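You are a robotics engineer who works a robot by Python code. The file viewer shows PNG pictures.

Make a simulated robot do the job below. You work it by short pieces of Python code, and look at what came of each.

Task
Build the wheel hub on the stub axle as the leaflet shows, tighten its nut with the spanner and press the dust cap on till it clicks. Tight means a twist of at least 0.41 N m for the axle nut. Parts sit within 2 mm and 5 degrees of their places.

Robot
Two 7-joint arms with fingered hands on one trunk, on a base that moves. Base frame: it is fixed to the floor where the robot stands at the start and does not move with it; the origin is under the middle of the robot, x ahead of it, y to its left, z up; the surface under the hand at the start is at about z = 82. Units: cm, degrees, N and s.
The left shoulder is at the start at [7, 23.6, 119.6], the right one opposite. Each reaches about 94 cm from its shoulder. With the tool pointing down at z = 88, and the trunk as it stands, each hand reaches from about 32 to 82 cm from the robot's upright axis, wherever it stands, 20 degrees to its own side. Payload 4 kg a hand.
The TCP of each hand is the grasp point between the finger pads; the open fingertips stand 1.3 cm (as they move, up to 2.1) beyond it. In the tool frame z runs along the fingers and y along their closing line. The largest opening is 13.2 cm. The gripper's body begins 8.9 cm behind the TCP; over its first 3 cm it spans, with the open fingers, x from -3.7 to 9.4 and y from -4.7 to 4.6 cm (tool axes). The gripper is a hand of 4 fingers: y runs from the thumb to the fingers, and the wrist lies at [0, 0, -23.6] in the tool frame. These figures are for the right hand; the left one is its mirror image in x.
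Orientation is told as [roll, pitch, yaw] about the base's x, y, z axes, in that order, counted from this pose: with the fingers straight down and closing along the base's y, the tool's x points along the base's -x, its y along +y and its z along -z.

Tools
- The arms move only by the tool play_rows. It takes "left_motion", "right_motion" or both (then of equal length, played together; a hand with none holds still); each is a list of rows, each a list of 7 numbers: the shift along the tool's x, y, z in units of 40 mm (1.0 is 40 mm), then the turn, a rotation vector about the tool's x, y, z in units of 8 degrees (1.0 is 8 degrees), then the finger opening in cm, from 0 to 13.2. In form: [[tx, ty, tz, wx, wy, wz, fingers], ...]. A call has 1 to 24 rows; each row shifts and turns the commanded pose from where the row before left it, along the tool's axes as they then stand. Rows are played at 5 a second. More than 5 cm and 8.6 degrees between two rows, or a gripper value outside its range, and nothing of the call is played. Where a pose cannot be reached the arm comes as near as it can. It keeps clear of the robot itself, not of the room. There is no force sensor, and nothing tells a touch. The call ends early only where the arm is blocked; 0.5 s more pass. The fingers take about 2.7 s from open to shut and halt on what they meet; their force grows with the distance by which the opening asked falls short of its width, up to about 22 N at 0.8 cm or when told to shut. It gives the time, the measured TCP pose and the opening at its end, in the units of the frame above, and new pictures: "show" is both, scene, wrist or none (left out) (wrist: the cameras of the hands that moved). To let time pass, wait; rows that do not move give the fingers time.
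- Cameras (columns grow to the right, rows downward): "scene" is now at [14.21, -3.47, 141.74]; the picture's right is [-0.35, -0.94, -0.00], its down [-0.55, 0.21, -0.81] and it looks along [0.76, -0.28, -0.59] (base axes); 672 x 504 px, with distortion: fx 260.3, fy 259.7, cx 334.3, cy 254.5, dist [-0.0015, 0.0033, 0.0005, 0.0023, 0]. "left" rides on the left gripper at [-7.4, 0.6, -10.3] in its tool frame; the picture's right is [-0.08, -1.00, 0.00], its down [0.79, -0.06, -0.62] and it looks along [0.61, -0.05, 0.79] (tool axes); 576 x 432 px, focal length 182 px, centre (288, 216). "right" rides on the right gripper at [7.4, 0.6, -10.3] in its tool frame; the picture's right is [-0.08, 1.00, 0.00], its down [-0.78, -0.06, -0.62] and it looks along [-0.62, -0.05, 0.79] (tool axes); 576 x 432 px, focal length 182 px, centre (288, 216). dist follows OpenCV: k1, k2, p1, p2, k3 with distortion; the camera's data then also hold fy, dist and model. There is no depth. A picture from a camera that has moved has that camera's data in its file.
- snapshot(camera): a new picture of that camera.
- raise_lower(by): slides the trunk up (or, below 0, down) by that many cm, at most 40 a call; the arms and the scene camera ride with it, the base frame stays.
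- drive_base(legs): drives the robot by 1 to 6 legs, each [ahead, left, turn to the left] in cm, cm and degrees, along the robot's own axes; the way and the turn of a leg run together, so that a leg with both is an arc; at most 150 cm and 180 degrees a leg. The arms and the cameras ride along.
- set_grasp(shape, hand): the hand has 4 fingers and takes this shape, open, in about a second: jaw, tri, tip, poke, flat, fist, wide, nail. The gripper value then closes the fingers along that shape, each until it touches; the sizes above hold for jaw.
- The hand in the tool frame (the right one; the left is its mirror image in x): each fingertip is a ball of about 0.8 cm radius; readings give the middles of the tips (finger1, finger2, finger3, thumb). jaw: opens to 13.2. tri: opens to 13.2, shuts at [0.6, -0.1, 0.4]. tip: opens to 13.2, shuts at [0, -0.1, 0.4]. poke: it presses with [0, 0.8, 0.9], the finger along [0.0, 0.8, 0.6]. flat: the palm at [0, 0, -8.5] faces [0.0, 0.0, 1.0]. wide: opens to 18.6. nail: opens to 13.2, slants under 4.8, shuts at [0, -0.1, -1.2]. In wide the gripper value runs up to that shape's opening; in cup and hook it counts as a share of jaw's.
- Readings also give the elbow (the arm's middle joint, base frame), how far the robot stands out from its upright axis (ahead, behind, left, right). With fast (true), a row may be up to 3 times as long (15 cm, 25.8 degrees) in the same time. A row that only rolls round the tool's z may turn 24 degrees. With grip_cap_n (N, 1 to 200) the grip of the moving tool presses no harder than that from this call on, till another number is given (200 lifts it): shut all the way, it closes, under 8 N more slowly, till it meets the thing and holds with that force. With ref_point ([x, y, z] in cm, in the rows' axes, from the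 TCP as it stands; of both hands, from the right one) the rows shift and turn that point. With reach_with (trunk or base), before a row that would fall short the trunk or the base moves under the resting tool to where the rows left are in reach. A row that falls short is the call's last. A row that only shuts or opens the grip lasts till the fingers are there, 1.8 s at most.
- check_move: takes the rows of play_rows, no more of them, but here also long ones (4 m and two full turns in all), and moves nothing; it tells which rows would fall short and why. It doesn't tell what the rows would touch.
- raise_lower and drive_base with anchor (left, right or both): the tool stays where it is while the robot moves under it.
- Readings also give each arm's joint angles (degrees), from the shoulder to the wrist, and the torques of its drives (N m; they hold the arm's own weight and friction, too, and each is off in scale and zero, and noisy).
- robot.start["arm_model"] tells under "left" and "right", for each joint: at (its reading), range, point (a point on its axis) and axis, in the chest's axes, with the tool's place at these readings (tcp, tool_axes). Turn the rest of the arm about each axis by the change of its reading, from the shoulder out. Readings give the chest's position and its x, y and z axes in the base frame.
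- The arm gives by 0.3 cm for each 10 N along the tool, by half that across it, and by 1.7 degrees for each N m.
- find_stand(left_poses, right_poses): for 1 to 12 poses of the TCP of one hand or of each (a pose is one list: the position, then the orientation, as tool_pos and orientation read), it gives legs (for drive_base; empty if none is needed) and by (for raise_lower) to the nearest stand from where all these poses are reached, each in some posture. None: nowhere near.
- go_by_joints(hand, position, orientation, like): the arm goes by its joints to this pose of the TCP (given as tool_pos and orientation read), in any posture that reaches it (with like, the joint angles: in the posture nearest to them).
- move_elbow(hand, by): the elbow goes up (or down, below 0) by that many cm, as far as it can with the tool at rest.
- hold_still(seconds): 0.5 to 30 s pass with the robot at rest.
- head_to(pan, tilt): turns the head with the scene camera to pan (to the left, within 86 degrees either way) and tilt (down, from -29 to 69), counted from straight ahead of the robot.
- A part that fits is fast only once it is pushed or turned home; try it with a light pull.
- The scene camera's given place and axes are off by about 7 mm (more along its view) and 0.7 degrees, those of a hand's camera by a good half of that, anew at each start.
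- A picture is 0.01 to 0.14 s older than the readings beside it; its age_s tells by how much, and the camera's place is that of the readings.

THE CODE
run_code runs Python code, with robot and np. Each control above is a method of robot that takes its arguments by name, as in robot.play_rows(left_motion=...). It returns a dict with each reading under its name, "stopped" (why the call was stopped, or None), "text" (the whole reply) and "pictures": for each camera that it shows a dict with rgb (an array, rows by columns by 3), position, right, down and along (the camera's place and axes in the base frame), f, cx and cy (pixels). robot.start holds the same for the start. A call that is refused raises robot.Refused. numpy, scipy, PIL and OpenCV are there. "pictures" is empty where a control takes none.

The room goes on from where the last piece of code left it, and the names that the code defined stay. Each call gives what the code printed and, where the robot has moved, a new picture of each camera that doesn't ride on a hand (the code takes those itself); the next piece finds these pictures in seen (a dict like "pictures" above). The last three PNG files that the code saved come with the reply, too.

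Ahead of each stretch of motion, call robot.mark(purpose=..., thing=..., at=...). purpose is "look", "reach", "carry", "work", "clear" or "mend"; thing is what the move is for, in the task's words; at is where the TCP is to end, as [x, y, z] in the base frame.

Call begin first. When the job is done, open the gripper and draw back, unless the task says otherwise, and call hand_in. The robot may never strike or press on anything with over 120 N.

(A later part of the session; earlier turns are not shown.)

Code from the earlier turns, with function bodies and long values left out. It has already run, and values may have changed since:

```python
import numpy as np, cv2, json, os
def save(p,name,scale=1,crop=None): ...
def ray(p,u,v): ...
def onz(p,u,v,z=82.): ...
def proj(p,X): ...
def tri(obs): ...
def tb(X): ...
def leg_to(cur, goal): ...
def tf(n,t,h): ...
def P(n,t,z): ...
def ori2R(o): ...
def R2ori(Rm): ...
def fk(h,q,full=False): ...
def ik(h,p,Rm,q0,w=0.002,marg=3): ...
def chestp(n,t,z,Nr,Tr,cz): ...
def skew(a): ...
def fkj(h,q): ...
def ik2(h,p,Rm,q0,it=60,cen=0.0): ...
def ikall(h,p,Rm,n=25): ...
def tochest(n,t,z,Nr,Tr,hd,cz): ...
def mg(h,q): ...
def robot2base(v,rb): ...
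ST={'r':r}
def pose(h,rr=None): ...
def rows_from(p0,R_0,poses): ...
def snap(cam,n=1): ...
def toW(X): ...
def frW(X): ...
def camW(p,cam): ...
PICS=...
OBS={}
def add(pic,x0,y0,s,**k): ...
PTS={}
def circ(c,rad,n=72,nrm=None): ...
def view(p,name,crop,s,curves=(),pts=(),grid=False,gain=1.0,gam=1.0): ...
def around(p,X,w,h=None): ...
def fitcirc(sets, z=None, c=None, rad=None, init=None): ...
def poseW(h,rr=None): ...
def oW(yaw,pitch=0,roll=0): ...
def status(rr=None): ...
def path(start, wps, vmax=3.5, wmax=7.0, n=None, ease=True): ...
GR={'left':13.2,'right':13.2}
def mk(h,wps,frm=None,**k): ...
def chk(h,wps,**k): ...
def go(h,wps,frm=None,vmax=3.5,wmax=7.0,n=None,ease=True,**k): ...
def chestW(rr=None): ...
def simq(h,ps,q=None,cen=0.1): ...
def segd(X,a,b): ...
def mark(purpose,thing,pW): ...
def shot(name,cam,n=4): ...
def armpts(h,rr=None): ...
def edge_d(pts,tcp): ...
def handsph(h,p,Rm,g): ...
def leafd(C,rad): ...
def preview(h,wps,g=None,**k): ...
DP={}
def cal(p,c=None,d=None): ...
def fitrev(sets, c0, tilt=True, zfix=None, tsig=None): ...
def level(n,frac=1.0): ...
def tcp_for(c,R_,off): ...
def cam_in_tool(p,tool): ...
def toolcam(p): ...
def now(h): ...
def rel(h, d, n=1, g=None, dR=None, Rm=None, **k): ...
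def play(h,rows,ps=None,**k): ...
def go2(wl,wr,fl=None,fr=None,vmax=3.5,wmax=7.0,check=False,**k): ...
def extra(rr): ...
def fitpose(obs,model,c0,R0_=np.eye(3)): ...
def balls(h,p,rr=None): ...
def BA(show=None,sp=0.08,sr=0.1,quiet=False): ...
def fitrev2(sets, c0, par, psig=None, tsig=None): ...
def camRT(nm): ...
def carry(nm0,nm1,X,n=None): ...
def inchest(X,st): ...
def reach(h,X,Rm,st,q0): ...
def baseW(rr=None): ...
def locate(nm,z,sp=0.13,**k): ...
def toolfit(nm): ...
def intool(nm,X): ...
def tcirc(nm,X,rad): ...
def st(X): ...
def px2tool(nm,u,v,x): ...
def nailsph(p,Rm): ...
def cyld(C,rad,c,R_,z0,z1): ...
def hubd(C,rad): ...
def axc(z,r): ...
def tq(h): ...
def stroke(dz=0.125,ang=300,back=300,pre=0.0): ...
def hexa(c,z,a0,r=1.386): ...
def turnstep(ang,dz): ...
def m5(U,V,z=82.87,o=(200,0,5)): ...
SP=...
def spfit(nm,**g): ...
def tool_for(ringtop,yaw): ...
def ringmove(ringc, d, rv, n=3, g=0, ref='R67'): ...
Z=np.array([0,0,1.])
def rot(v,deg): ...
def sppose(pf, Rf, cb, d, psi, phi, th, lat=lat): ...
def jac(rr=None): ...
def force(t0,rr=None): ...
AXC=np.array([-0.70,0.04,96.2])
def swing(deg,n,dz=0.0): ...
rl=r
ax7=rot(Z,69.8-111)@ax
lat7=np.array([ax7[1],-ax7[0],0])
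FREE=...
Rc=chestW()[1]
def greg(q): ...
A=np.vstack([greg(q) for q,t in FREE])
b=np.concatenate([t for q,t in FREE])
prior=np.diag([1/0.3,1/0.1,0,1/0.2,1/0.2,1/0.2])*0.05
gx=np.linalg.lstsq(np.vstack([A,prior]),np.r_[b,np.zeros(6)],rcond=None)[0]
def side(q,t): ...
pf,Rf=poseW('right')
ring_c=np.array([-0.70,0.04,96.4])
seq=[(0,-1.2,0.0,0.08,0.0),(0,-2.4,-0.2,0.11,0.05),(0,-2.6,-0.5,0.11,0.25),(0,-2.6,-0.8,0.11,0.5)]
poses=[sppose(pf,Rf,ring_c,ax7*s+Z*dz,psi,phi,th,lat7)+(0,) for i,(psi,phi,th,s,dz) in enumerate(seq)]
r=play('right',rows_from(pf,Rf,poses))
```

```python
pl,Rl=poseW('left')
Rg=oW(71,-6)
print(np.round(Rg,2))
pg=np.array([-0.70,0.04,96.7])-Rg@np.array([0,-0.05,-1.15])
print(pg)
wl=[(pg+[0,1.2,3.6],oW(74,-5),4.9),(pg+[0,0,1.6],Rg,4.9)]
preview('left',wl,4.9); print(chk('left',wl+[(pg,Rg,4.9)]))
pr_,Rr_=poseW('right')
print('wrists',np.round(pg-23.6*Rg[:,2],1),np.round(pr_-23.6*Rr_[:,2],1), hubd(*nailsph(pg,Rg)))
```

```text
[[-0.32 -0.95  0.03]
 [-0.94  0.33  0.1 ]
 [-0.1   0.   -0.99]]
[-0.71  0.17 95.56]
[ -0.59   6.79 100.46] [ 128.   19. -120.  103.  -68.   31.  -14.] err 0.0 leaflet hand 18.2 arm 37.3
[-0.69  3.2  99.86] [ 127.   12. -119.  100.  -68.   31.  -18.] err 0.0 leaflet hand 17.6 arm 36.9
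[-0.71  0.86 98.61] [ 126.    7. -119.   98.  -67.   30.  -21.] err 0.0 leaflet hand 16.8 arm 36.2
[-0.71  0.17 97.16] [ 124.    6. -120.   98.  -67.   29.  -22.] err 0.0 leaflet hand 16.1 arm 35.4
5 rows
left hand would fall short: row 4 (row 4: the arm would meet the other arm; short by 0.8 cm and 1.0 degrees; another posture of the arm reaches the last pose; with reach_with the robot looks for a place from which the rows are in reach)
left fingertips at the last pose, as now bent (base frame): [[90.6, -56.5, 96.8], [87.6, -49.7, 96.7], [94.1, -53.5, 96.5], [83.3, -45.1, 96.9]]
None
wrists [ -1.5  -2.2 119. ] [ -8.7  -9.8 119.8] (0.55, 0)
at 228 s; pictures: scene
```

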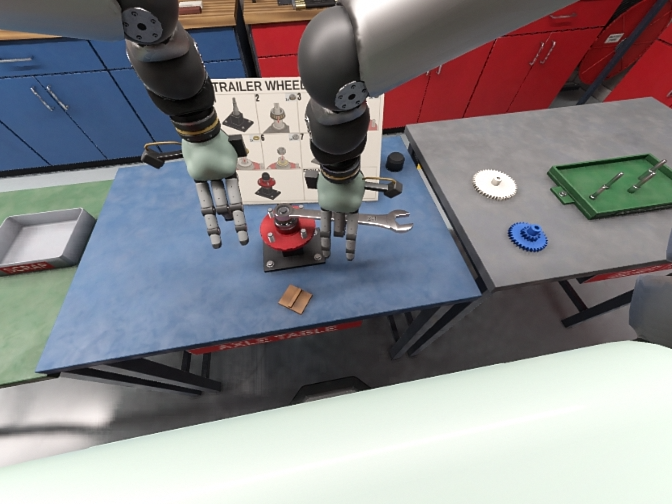

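```python
Rg=oW(72,13)
pg=np.array([-0.70,0.04,96.7])-Rg@np.array([0,-0.05,-1.15])
print(pg)
wl=[(pg+[0,1.6,3.6],oW(75,11),4.9),(pg+[0,0,1.6],Rg,4.9)]
preview('left',wl,4.9); print(chk('left',wl+[(pg,Rg,4.9)]))
print('wrists',np.round(pg-23.6*Rg[:,2],1),np.round(pr_-23.6*Rr_[:,2],1), hubd(*nailsph(pg,Rg)))
```

```text
[-0.83 -0.19 95.58]
[ -0.61   7.56 100.5 ] [ 127.   23. -119.  104.  -67.   31.  -14.] err 0.0 leaflet hand 18.3 arm 37.4
[ -0.74   4.98 100.21] [ 125.   23. -117.  103.  -65.   31.  -17.] err 0.0 leaflet hand 17.9 arm 37.0
[-0.82  2.32 99.52] [ 122.   22. -115.  102.  -63.   31.  -21.] err 0.0 leaflet hand 17.3 arm 36.1
[-0.83  0.48 98.25] [ 119.   22. -114.  101.  -61.   30.  -25.] err 0.0 leaflet hand 16.4 arm 34.7
[-0.83 -0.19 97.18] [ 117.   22. -113.  100.  -61.   29.  -26.] err 0.0 leaflet hand 15.8 arm 33.8
5 rows
every row is in reach
left fingertips at the last pose, as now bent (base frame): [[90.8, -56.3, 96.1], [87.6, -49.7, 96.7], [94.2, -53.4, 97.3], [83.3, -45.2, 96.9]]
None
wrists [  0.8   4.9 118.6] [ -8.7  -9.8 119.8] (0.55, 0)
at 228 s; pictures: scene
```

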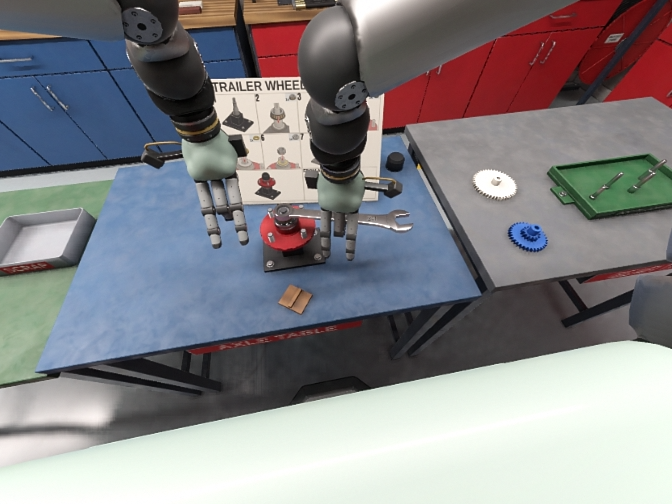

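```python
mark('mend','spanner',pg+[0,0,1.6])
r=go('left',wl)
status();print(r['left_fingertips'])
shot('L83','left');shot('R83','right')
view('L83','a.png',(200,130,380,290),6,gam=0.8)
view('R83','b.png',(230,255,370,355),7,gam=0.8)
```

```text
left [-0.77 -0.13 97.22] [-0.3 12.9 71.8] gap 4.92 q [120.6, 21.1, -117.4, 102.1, -55.7, 30.0, -23.7] elbow [-15.09  30.37 135.33]
right [ -4.91 -11.84  96.6 ] [-10.4   1.8  71.3] gap 1.49 q [126.8, 17.9, -117.0, 119.7, -67.0, 14.8, 26.2] elbow [-16.43 -34.89 138.36]
base [-51.93  -3.37] 0.2 chest z 119.35 t 229.0 stopped None
[[-2.34, 10.1, -0.98], [-0.04, 3.24, -1.01], [2.36, 10.3, -1.3], [-0.02, -3.41, -1.19]]
a.png origin 200 130 scale 6
b.png origin 230 255 scale 7
at 229 s; pictures: scene, a.png, b.png
```

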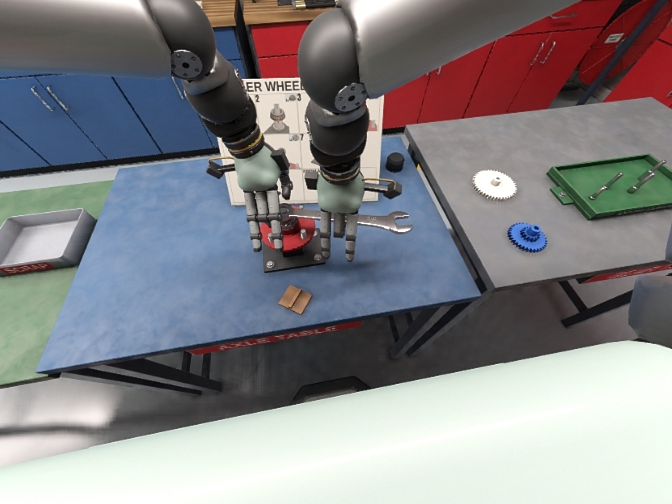

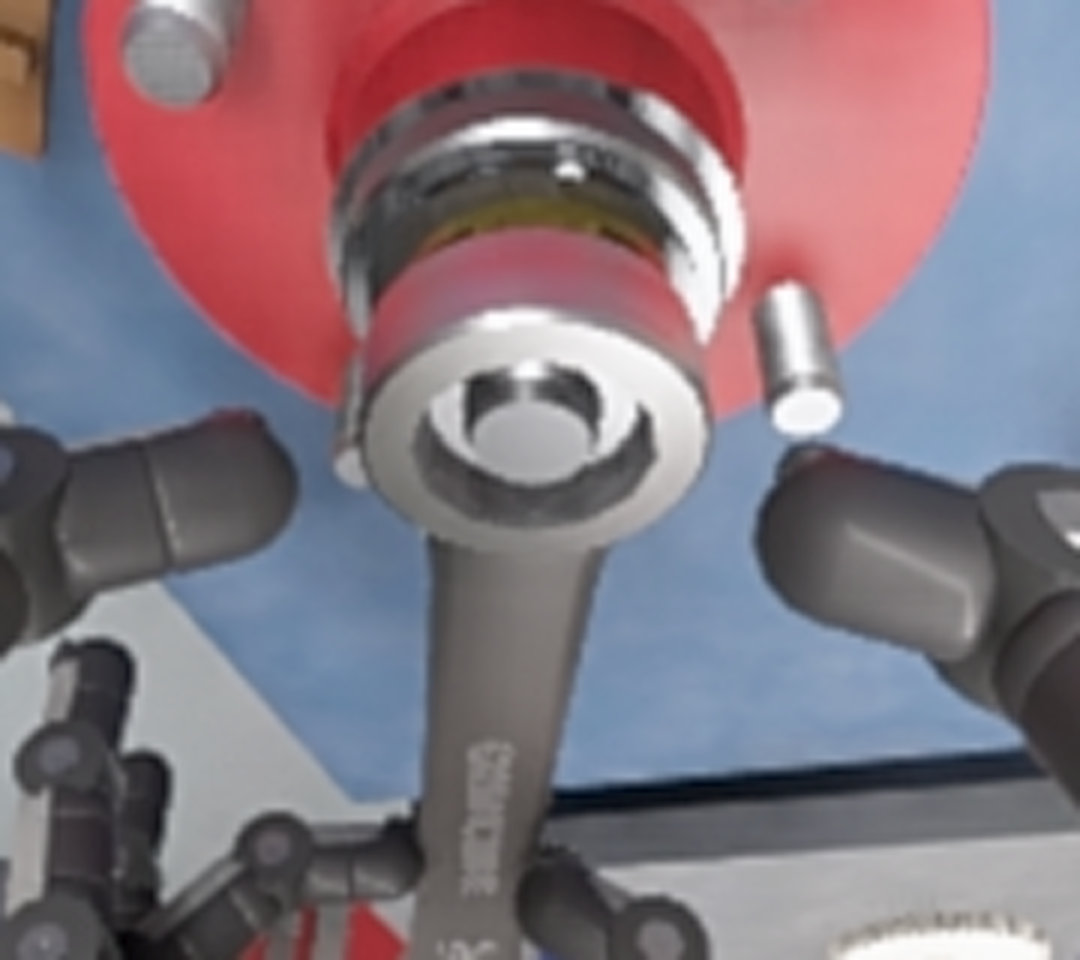

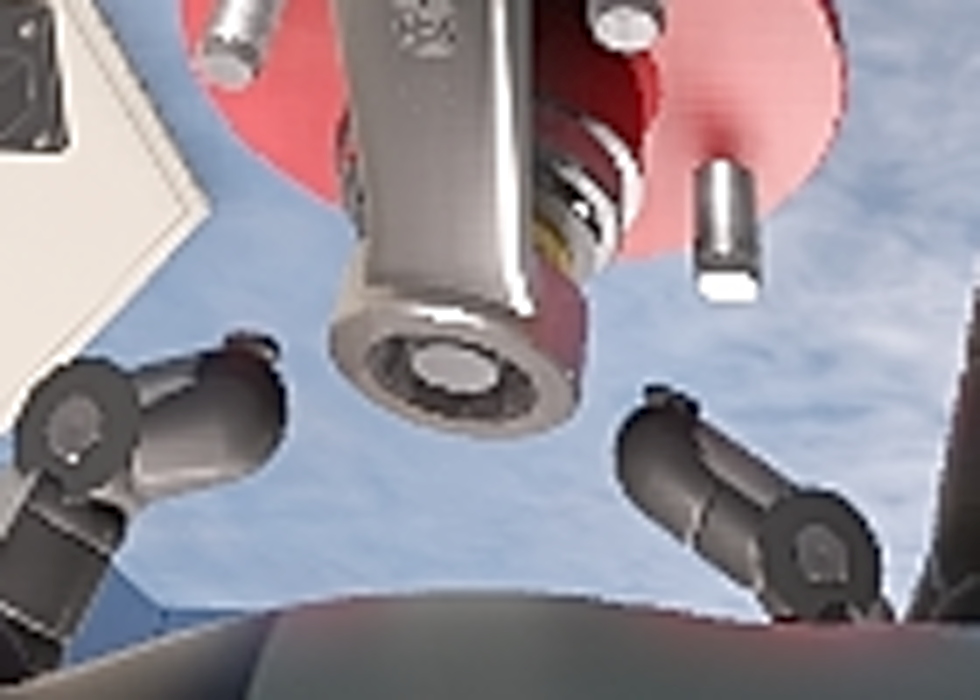

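```python
mark('mend','spanner',pg)
d=np.array([0,0,-1.6])+0.06*lat7
r=play('left',rel('left',d,n=3,g=4.9)+[[0,0,0,0,0,0,0]]*4,grip_cap_n=5)
status();print(r['left_fingertips'],side(r['right_joint angles'],tq('right')[4:]))
shot('L84','left');shot('R84','right')
view('L84','a.png',(200,130,380,290),6,gam=0.8)
view('R84','b.png',(230,255,370,355),7,gam=0.8)
```

```text
left [-0.85 -0.36 95.76] [-0.4 13.  71.8] gap 3.07 q [119.0, 21.0, -117.8, 102.3, -54.9, 28.1, -23.6] elbow [-14.73  30.24 134.38]
right [ -4.92 -11.84  96.61] [-10.4   1.8  71.2] gap 1.49 q [126.8, 17.9, -117.0, 119.6, -67.0, 14.8, 26.2] elbow [-16.43 -34.89 138.36]
base [-51.93  -3.37] 0.2 chest z 119.35 t 231.9 stopped None
[[-2.33, 9.0, -0.25], [-0.09, 2.28, -1.04], [2.34, 8.56, -0.08], [-0.03, -2.54, -1.31]] push toward ring 2.1, CCW side -0.4
a.png origin 200 130 scale 6
b.png origin 230 255 scale 7
at 232 s; pictures: scene, a.png, b.png
```

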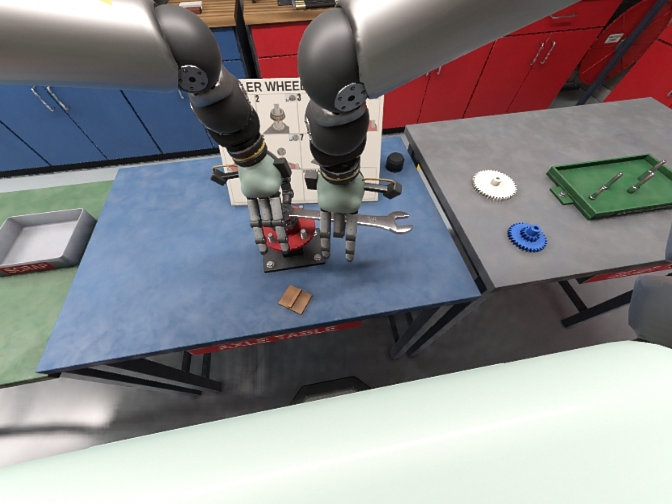

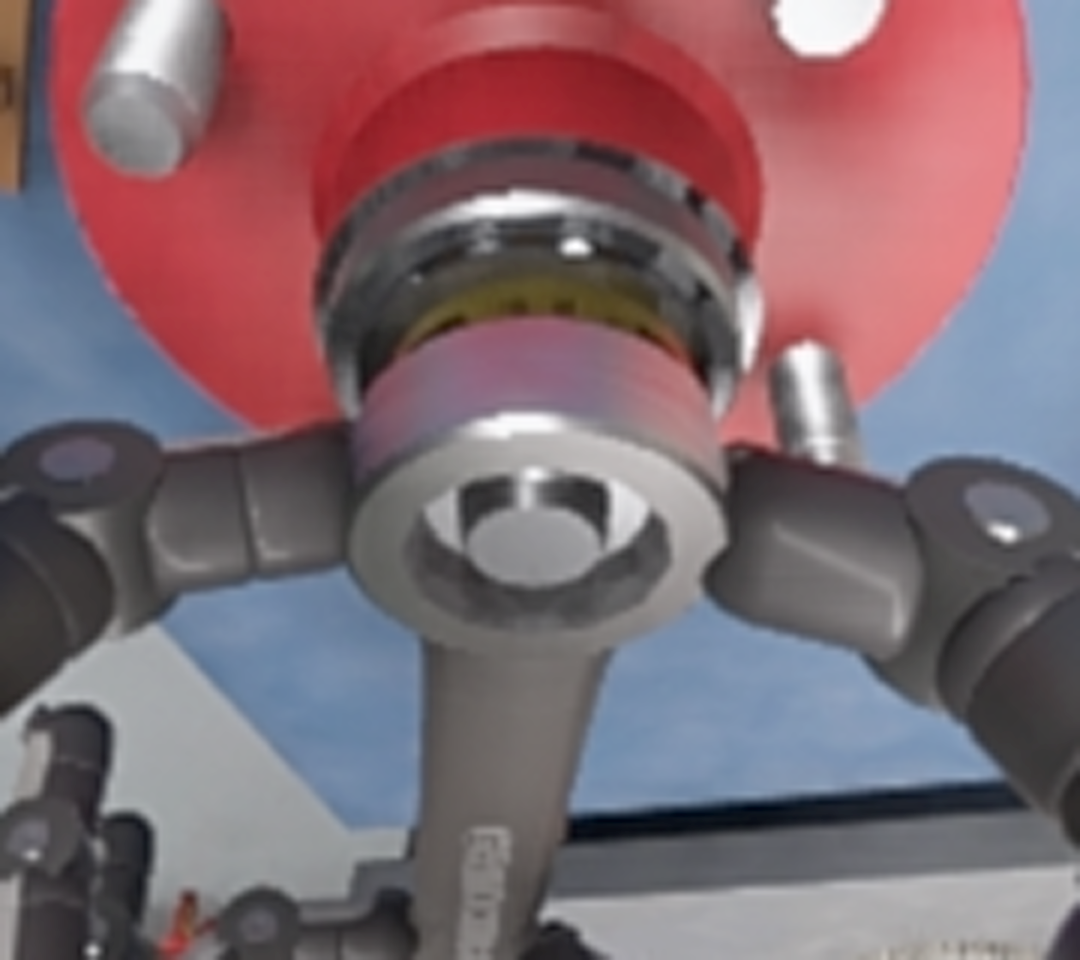

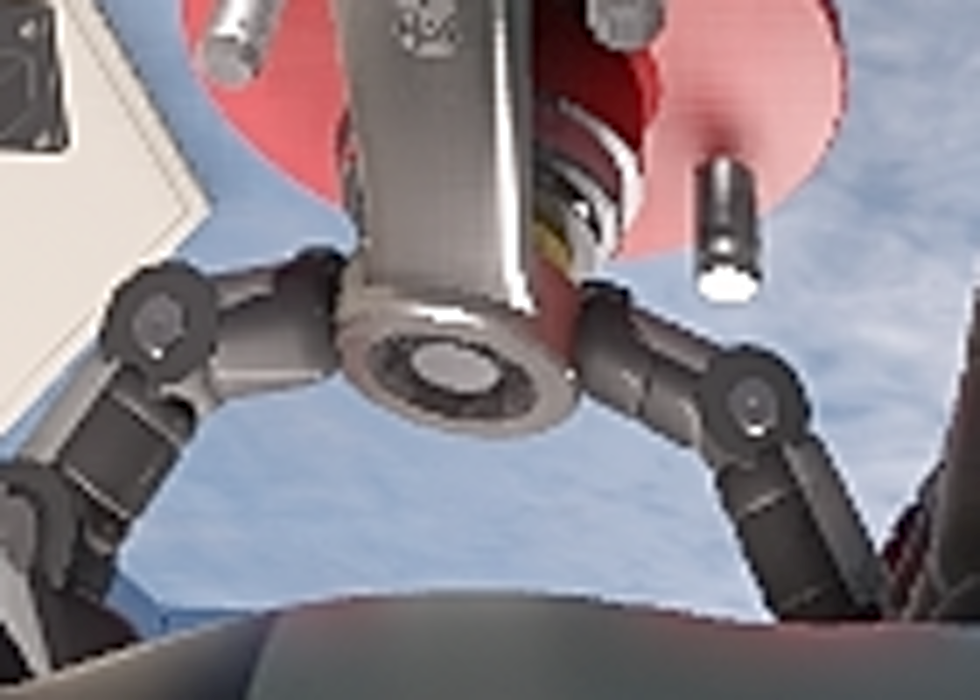

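```python
pl,Rl=poseW('left');pr_,Rr_=poseW('right')
sl=[0.2,0.5,0.85,1.3,1.8,2.3]; sr=[0.0,0.1,0.4,0.85,1.35,1.85]
a=rows_from(pl,Rl,[(pl+Z*s,Rl,0) for s in sl]); b=rows_from(pr_,Rr_,[(pr_+Z*s,Rr_,0) for s in sr])
mark('carry','spanner',pr_+Z*1.85)
r=robot.play_rows(left_motion=a,right_motion=b);ST['r']=r;extra(r)
status();print(r['left_fingertips'],side(r['right_joint angles'],tq('right')[4:]))
shot('L85','left');shot('R85','right')
view('L85','a.png',(200,110,380,270),6,gam=0.8)
view('R85','b.png',(230,155,370,335),5,gam=0.8)
```

```text
left [-0.93 -0.15 97.72] [-0.3 13.  71.7] gap 3.02 q [121.6, 21.0, -117.6, 102.3, -55.3, 30.8, -23.2] elbow [-15.81  30.38 135.92]
right [ -4.86 -11.65  98.44] [-10.4   1.8  71.3] gap 0.0 q [128.6, 18.2, -115.7, 119.3, -68.1, 17.2, 25.6] elbow [-17.25 -34.74 139.56]
base [-51.92  -3.36] 0.2 chest z 119.44 t 233.6 stopped None
[[-2.28, 8.27, 0.17], [-0.02, 2.16, -1.04], [2.36, 8.23, 0.07], [0.04, -2.69, -1.23]] push toward ring -0.3, CCW side -0.6
a.png origin 200 110 scale 6
b.png origin 230 155 scale 5
at 234 s; pictures: scene, a.png, b.png
```

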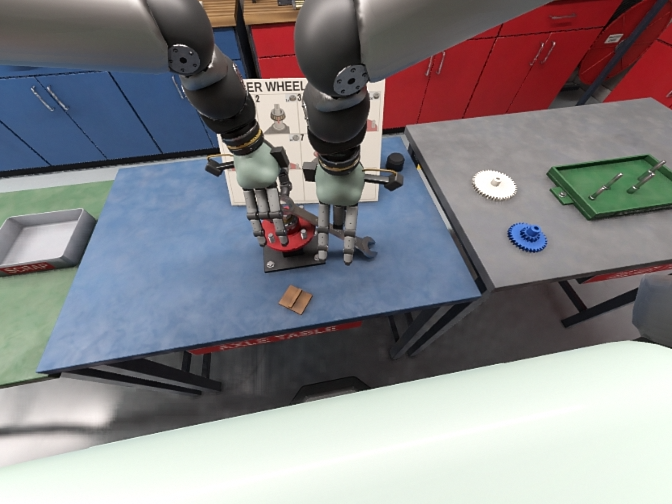

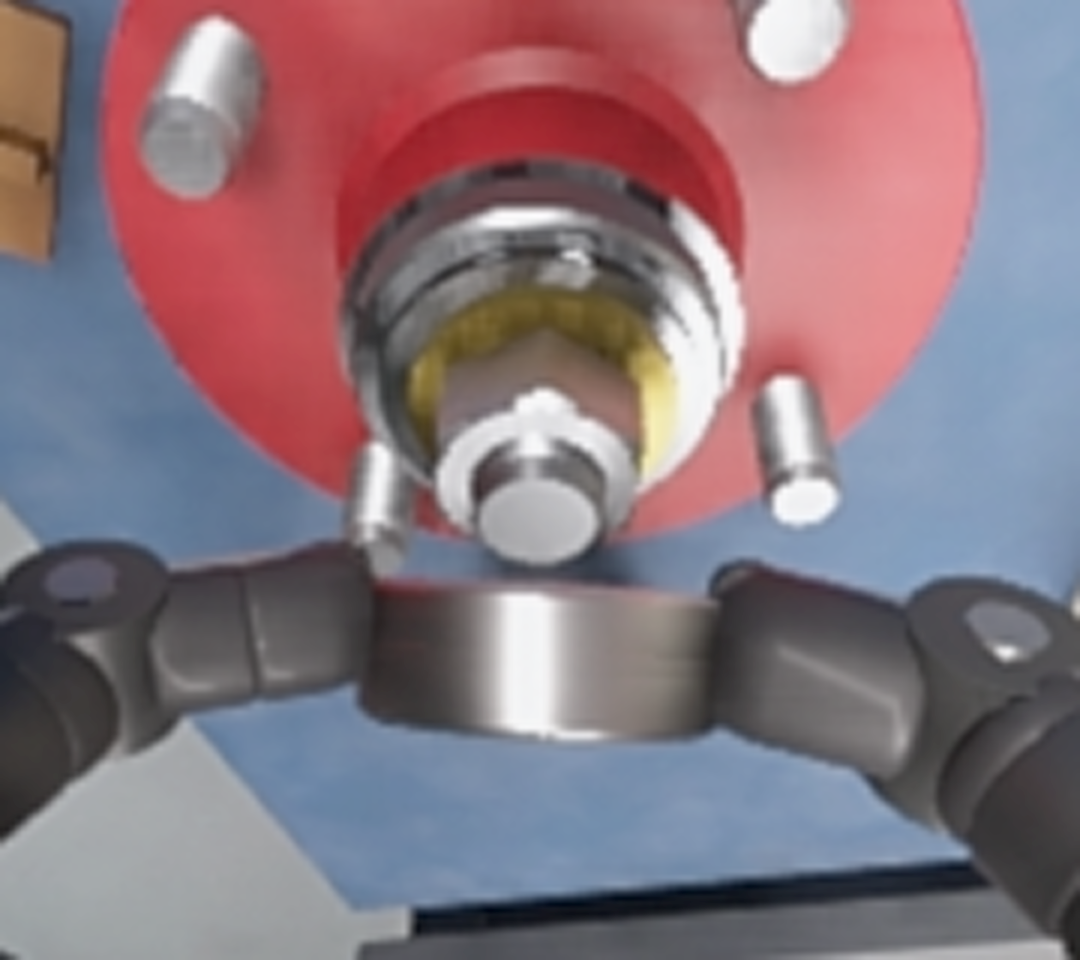

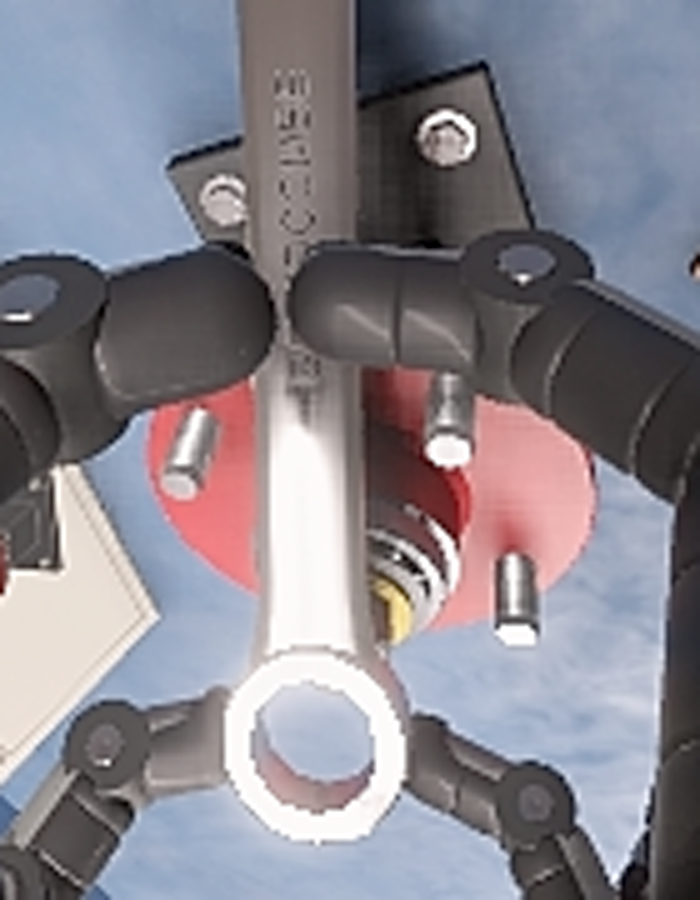

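```python
view('R85','a.png',(200,20,400,340),3,gam=0.8,pts=[PTS[k] for k in ['hNL','hFL','hFR','hNR','pFR','pNR']])
shot('S85','scene');view('S85','b.png',(250,175,400,285),6)
view('R85','c.png',(240,60,340,180),8,gam=0.7)
```

```text
a.png origin 200 20 scale 3
b.png origin 250 175 scale 6
c.png origin 240 60 scale 8
at 234 s; pictures: a.png, b.png, c.png
```

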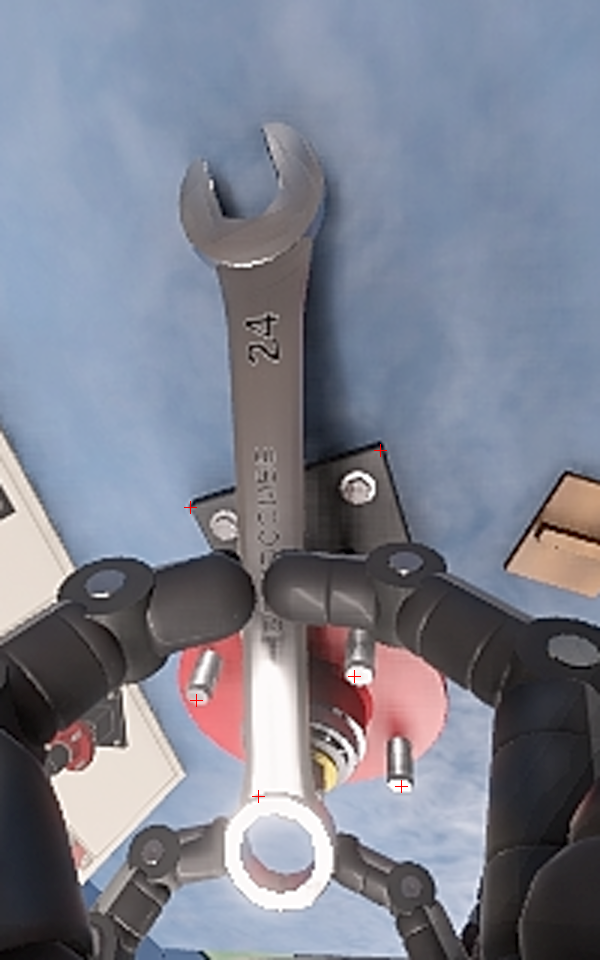

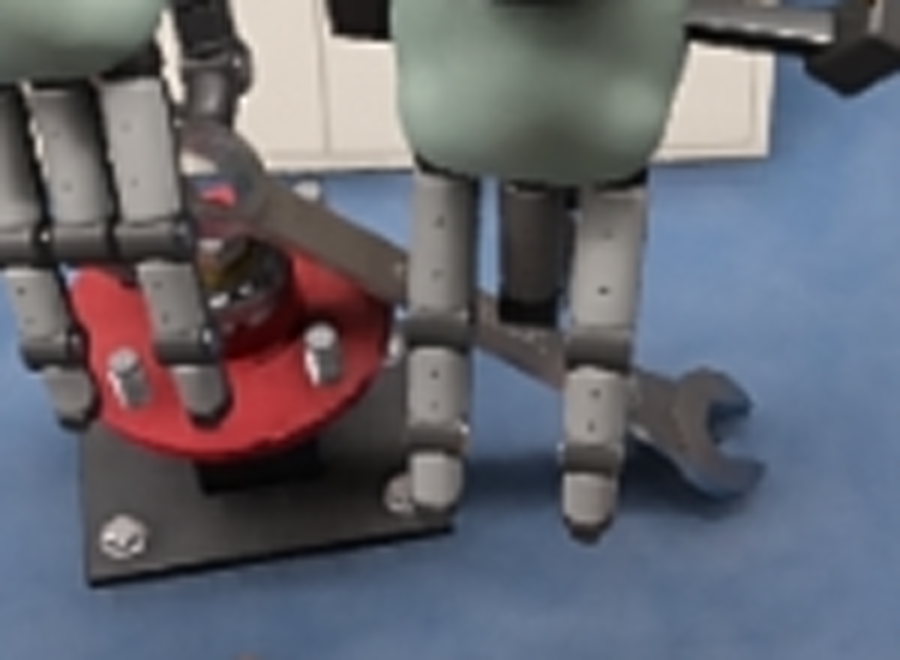

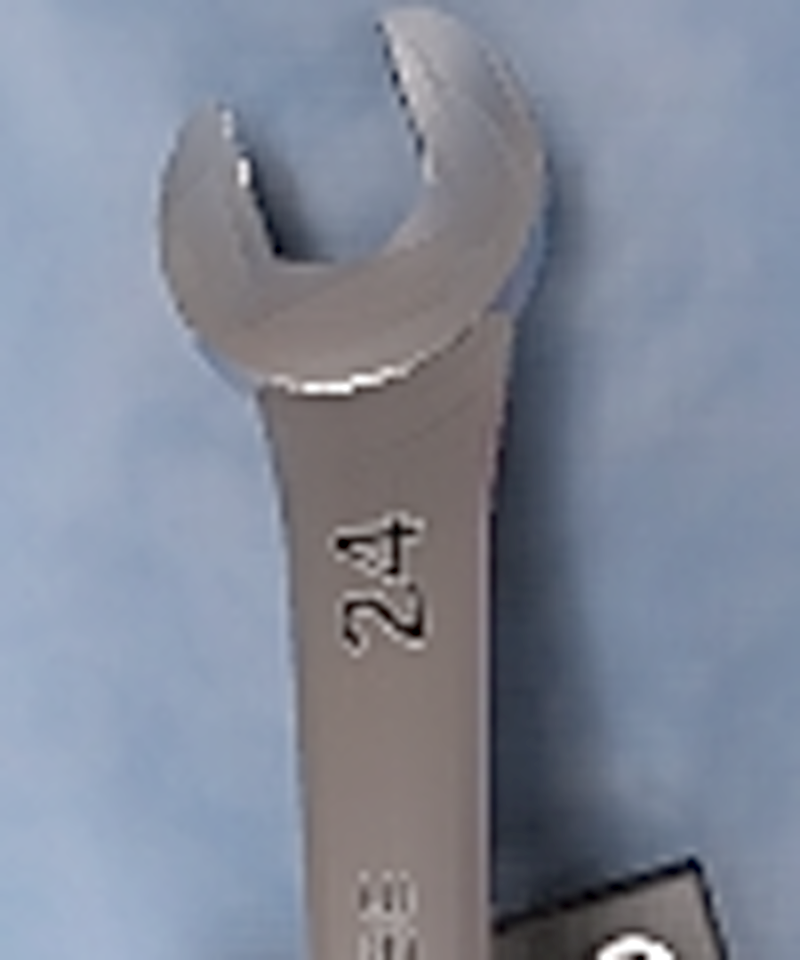

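```python
locate('R85',(230,155,5),pFR=(169,172),pNR=(486,71),lBR=(159,616))
locate('L85',(200,110,6),hNL=(186,147),hFR=(805,502),hFL=(795,42))
Rs_=rot(Z,71-90)@rot([1,0,0],39)
o,Rm=fitpose([('R85',(240,60,8),dict(a4=(333,547),f4=(424,530),b4=(402,513),c2=(426,648),d2=(424,588),E=(386,872))),('R85',(230,155,5),dict(ring=(316,745),G=(303,398))),('L85',(200,110,6),dict(ring=(535,720)))],SP,[-0.9,-0.3,99.4],Rs_)
print(np.round(Rm,3)); print('slant',np.degrees(np.arcsin(Rm[2,1])),'roll',np.degrees(np.arcsin(Rm[2,0])))
print('tip',o+Rm@[-1.0,-26,-1.1])
def outline(o,Rm): return [np.array([o+Rm@[s*1.22,y,-0.75] for y in np.linspace(-2,-20,10)]) for s in (1,-1)]+[circ(o,1.98,nrm=Rm[:,2])]
view('R85','a.png',(200,20,400,340),3,gam=0.8,curves=outline(o,Rm))
view('L85','b.png',(200,110,380,270),6,gam=0.8,curves=[circ(o,1.98,nrm=Rm[:,2]),circ(o-1.3*Rm[:,2],1.98,nrm=Rm[:,2])])
G=o+Rm@[0,-12.8,-0.75]
Rj=np.c_[-Rm[:,1],-Rm[:,0],-Rm[:,2]];print(np.linalg.det(Rj),R2ori(Rj),G)
```

```text
R85 dp [ -2.17   1.43 -11.67  -0.08  -0.59   0.04] res {'pFR': 17.4, 'pNR': 7.6, 'lBR': 163.9}
L85 dp [ 0.1   0.02  0.   -0.03  0.19 -0.27] res {'hNL': 4.0, 'hFR': 0.7, 'hFL': 1.1}
origin [ -0.81  -1.75 100.03] axis tilt [-44.83   6.53] yaw -26.5 res [  2.1   6.1  -1.3   7.3  -0.3   7.2  -0.5   6.7  -0.7   6.7   3.6   5.3
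   9.1 -42.4   6.5 -14.    4.6  14.9] sd [0.02 0.02 0.03] [1.2  3.39 1.71]
[[ 0.57  0.26 -0.78]
 [-0.28  0.95  0.11]
 [ 0.78  0.16  0.61]]
slant 8.958248860430142 roll 50.81848879621879
tip [ -7.3  -26.36  94.53]
a.png origin 200 20 scale 3
b.png origin 200 110 scale 6
0.9999999999999999 [-51.69  -8.96  74.7 ] [ -3.56 -14.03  97.57]
at 234 s; pictures: a.png, b.png
```

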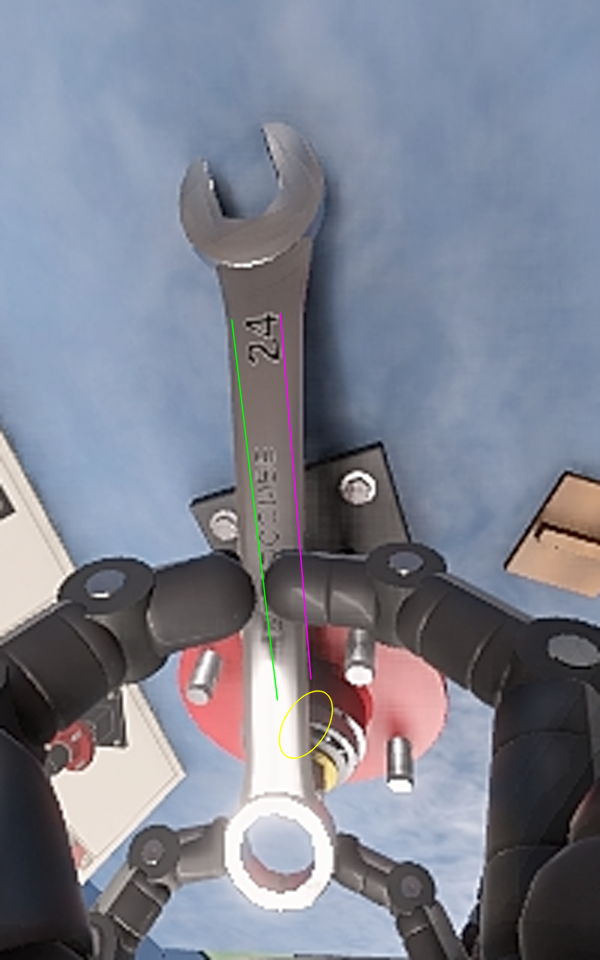

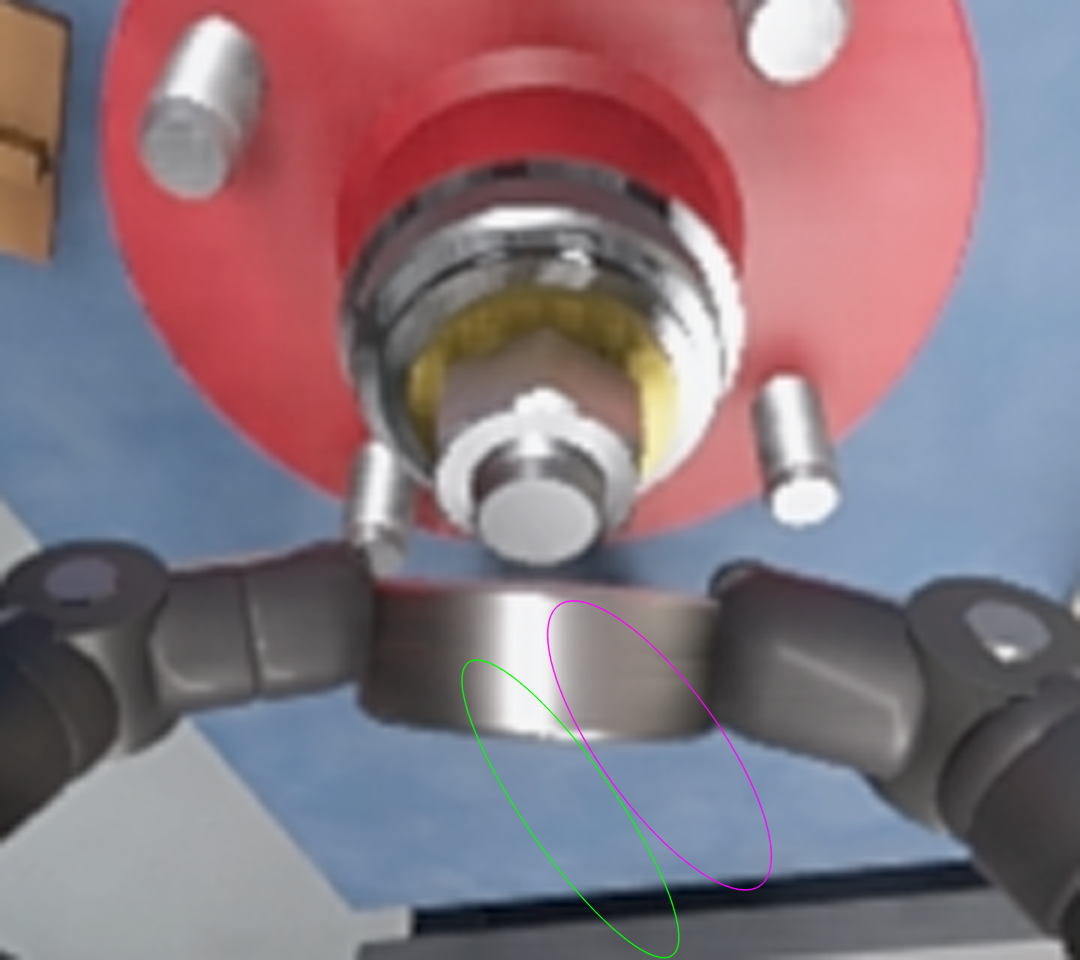

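```python
OBS.pop(('R85','lBR'))
for k in ['hNL','hFR','hFL']: OBS.pop(('L85',k))
DP['R85']=np.zeros(6);DP['L85']=np.zeros(6)
locate('R85',(230,155,5),pFR=(169,172),pNR=(486,71),lBL=(159,616))
locate('L85',(200,110,6),top=(538,521))
cR=cal(PICS['R85']);cL=cal(PICS['L85'])
def stud(c,u,v): 
    X=onz(c,u,v,94.07);return np.round(X[:2],2),round(float(np.degrees(np.arctan2(X[1]-0.04,X[0]+0.72))),1),round(float(np.hypot(X[1]-0.04,X[0]+0.72)),2)
for nm,c_,z_,pts in [('R',cR,(230,155,5),[(181,483),(450,449),(516,632)]),('L',cL,(200,110,6),[(186,147),(805,502),(795,42),(380,548)])]:
    for U,V in pts: print(nm,stud(c_,z_[0]+U/z_[2],z_[1]+V/z_[2]))
print('before',[round(float(np.degrees(np.arctan2(PTS[k][1]-0.04,PTS[k][0]+0.72))),1) for k in ['hFR','hNR','hNL','hFL']],'plate',[round(float(np.degrees(np.arctan2(*(PTS[a]-PTS[b])[1::-1]))),1) for a,b in [('pFL','pFR'),('pNL','pNR'),('pFL','pNL'),('pFR','pNR')]])
o,Rm=fitpose([('R85',(240,60,8),dict(a4=(333,547),f4=(424,530),b4=(402,513),c2=(426,648),d2=(424,588),E=(386,872))),('R85',(230,155,5),dict(ring=(316,745),G=(303,398))),('L85',(200,110,6),dict(ring=(535,720)))],SP,[-0.9,-0.3,99.4],Rs_)
print(np.round(Rm,3)); print('slant',np.degrees(np.arcsin(Rm[2,1])),'roll',np.degrees(np.arcsin(Rm[2,0])))
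print('tip',o+Rm@[-1.0,-26,-1.1])
view('R85','a.png',(200,20,400,340),3,gam=0.8,curves=outline(o,Rm))
view('L85','b.png',(200,110,380,270),6,gam=0.8,curves=[circ(o,1.98,nrm=Rm[:,2]),circ(o-1.3*Rm[:,2],1.98,nrm=Rm[:,2])])
```

```text
R85 dp [-0.05  0.04  0.04 -0.03 -0.01  0.01] res {'pFR': 0.6, 'pNR': 0.5, 'lBL': 0.2}
L85 dp [ 0.13  0.06  0.   -0.01  0.02  0.  ] res {'top': 0.1}
R (array([ 2.47, -3.75]), -49.9, 4.95)
R (array([-4.38, -3.47]), -136.2, 5.07)
R (array([-4.09,  3.39]), 135.2, 4.75)
L (array([-4.08,  3.74]), 132.2, 5.0)
L (array([ 2.58, -3.59]), -47.7, 4.9)
L (array([2.79, 3.31]), 43.0, 4.79)
L (array([-4.19, -3.14]), -137.5, 4.71)
before [-46.4, -135.1, 135.4, 44.3] plate [89.9, 89.7, -0.2, -0.3]
origin [-0.92 -0.82 99.44] axis tilt [-15.18 -32.68] yaw -17.0 res [ 0.  -0.9 -0.4  0.4  0.   0.4 -0.4 -0.1 -0.2 -0.2  0.3  0.8 -0.3  1.1
  1.4 -1.6  0.4 -0.2] sd [0.02 0.03 0.02] [0.87 2.86 2.53]
[[ 0.95  0.16 -0.27]
 [-0.29  0.77 -0.57]
 [ 0.11  0.62  0.78]]
slant 38.25263016157765 roll 6.3322198862276595
tip [ -5.83 -19.87  82.38]
a.png origin 200 20 scale 3
b.png origin 200 110 scale 6
at 234 s; pictures: a.png, b.png
```

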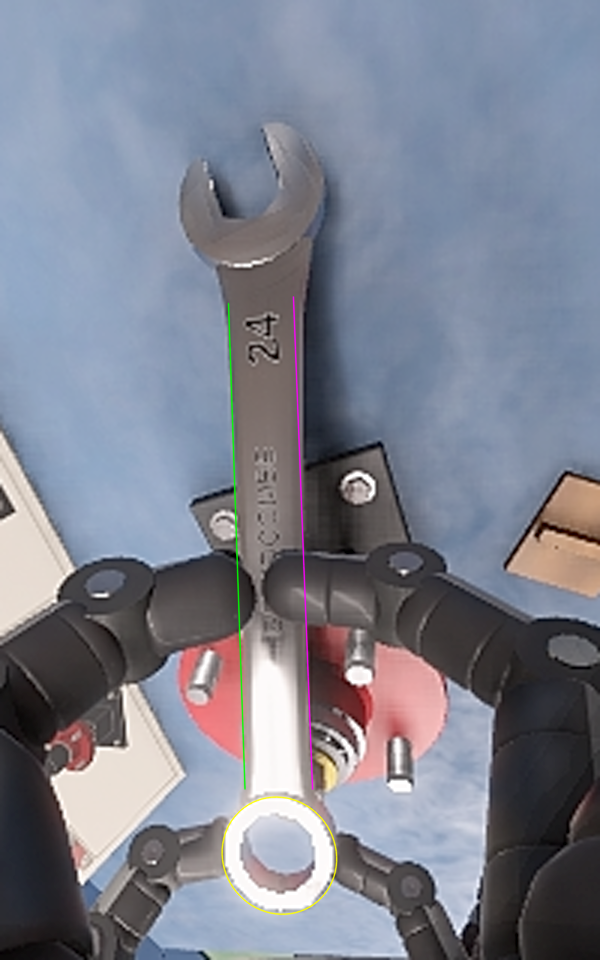

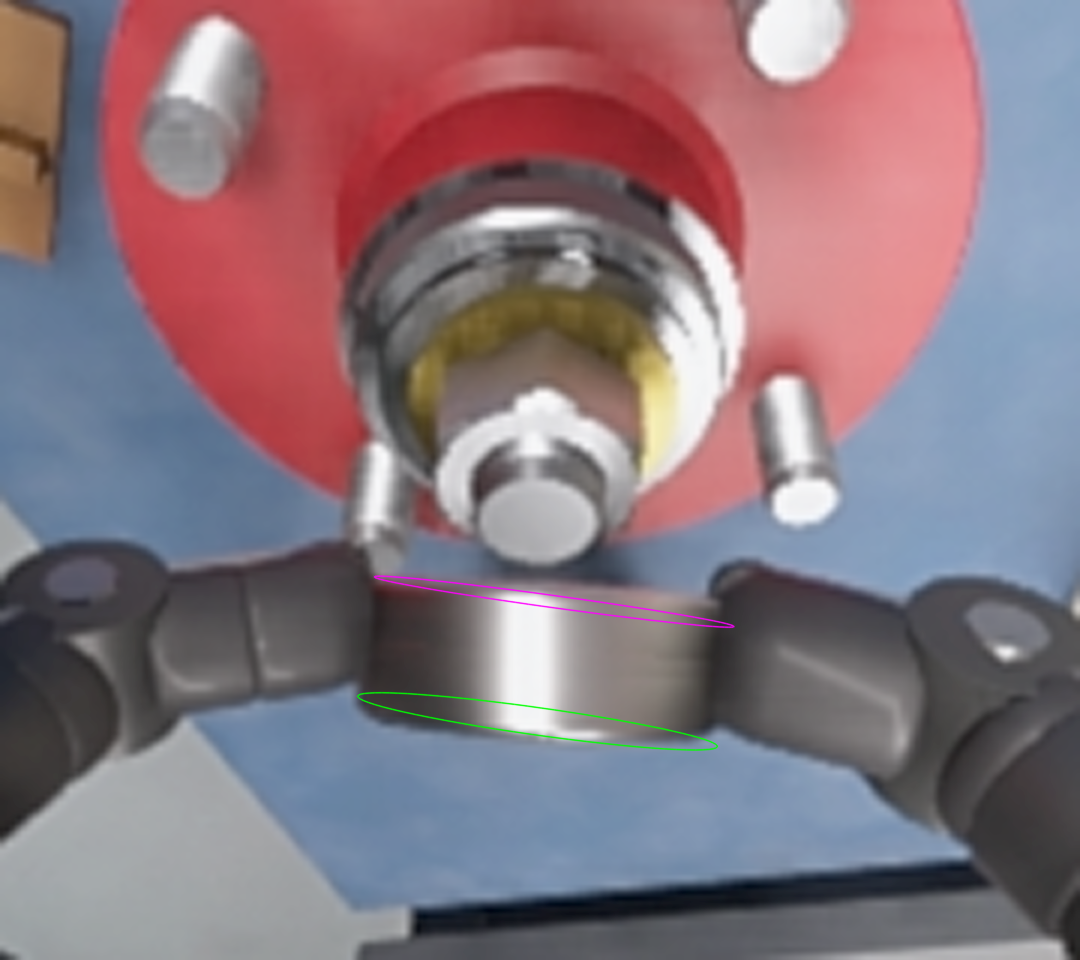

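```python
hm=np.array([0,-12.8,-0.78]);G=o+Rm@hm
Rm2=rot(Rm[:,1],+4.8/np.cos(np.radians(38))*0.8)@Rm;print('roll',np.degrees(np.arcsin(Rm2[2,0])))
Rj=np.c_[-Rm2[:,1],-Rm2[:,0],-Rm2[:,2]];print(R2ori(Rj),G)
pj=G-Rj@np.array([0,-0.05,0.40])
wr=[(pj-Rj[:,2]*2.6,Rj,5.0)]
preview('right',wr+[(pj,Rj,4.2)],5);print(chk('right',wr+[(pj,Rj,4.2)]))
print(hubd(*handsph('right',pj,Rj,4.5)))
```

```text
roll 2.513063763094049
[ -3.2  -38.25  77.98] [ -2.8  -10.21  90.91]
[ -4.85 -11.72  98.41] [ 128.   22. -116.  120.  -67.   16.   24.] err 0.0 leaflet hand 19.7 arm 40.8
[ -4.77 -11.82  98.13] [ 126.   28. -114.  123.  -64.   12.   21.] err 0.0 leaflet hand 19.4 arm 40.1
[ -4.58 -11.91  97.48] [ 122.   36. -113.  125.  -60.    9.   17.] err 0.0 leaflet hand 18.8 arm 38.7
[ -4.3  -11.95  96.52] [ 117.   44. -111.  127.  -56.    6.   11.] err 0.0 leaflet hand 17.9 arm 36.8
[ -3.96 -11.97  95.3 ] [ 111.   51. -109.  127.  -51.    4.    3.] err 0.0 leaflet hand 16.8 arm 34.7
[ -3.56 -11.97  93.86] [ 104.   56. -107.  126.  -45.    4.   -5.] err 0.0 leaflet hand 15.4 arm 32.6
[ -3.17 -11.32  92.26] [  98.   57. -106.  124.  -42.    3.   -9.] err 0.0 leaflet hand 14.2 arm 31.0
[ -2.93 -10.43  91.22] [  95.   55. -104.  123.  -42.    1.  -10.] err 0.0 leaflet hand 13.6 arm 30.0
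8 rows
every row is in reach
right fingertips at the last pose, as now bent (base frame): [[101.6, -44.1, 90.2], [93.3, -39.1, 92.0], [99.3, -46.9, 93.0], [92.1, -37.8, 92.2]]
None
(1.91, 0)
at 234 s; pictures: scene
```

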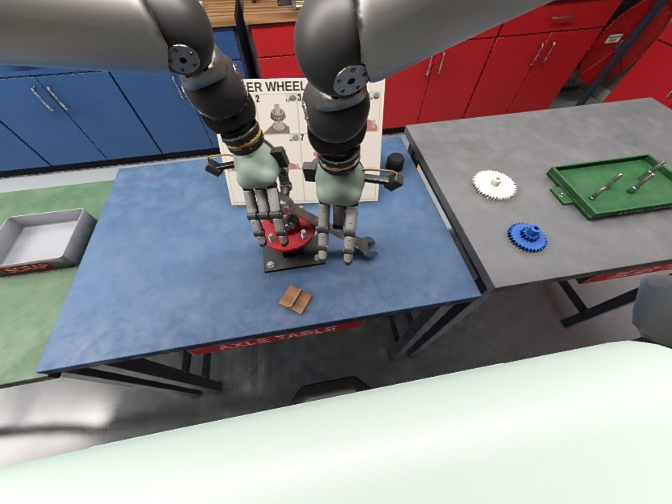

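```python
mark('mend','spanner',wr[0][0])
r=robot.set_grasp(shape='jaw',hand='right');ST['r']=r;GR['right']=13.2
r=go('right',wr,grip_cap_n=15)
status();print(r['right_fingertips'])
shot('R86','right');shot('L86','left')
view('R86','a.png',(200,100,400,330),4,gam=0.8)
view('R86','b.png',(220,0,340,140),7,gam=0.8)
view('L86','c.png',(200,110,380,330),4,gam=0.8)
```

```text
left [-0.83 -0.24 97.94] [-0.3 13.  71.7] gap 3.02 q [121.8, 21.1, -117.6, 102.2, -55.4, 31.0, -23.3] elbow [-15.43  30.44 135.77]
right [ -3.31 -12.05  93.19] [ -3.6 -38.   77.9] gap 5.04 q [111.6, 55.5, -120.2, 126.6, -35.0, 4.0, -5.9] elbow [-23.52 -53.97 125.73]
base [-51.93  -3.37] 0.2 chest z 119.26 t 237.1 stopped None
[[2.31, 3.17, 0.44], [0.01, 3.19, 0.48], [-2.33, 3.3, 0.51], [0.02, -3.51, 0.38]]
a.png origin 200 100 scale 4
b.png origin 220 0 scale 7
c.png origin 200 110 scale 4
at 237 s; pictures: scene, a.png, b.png, c.png
```

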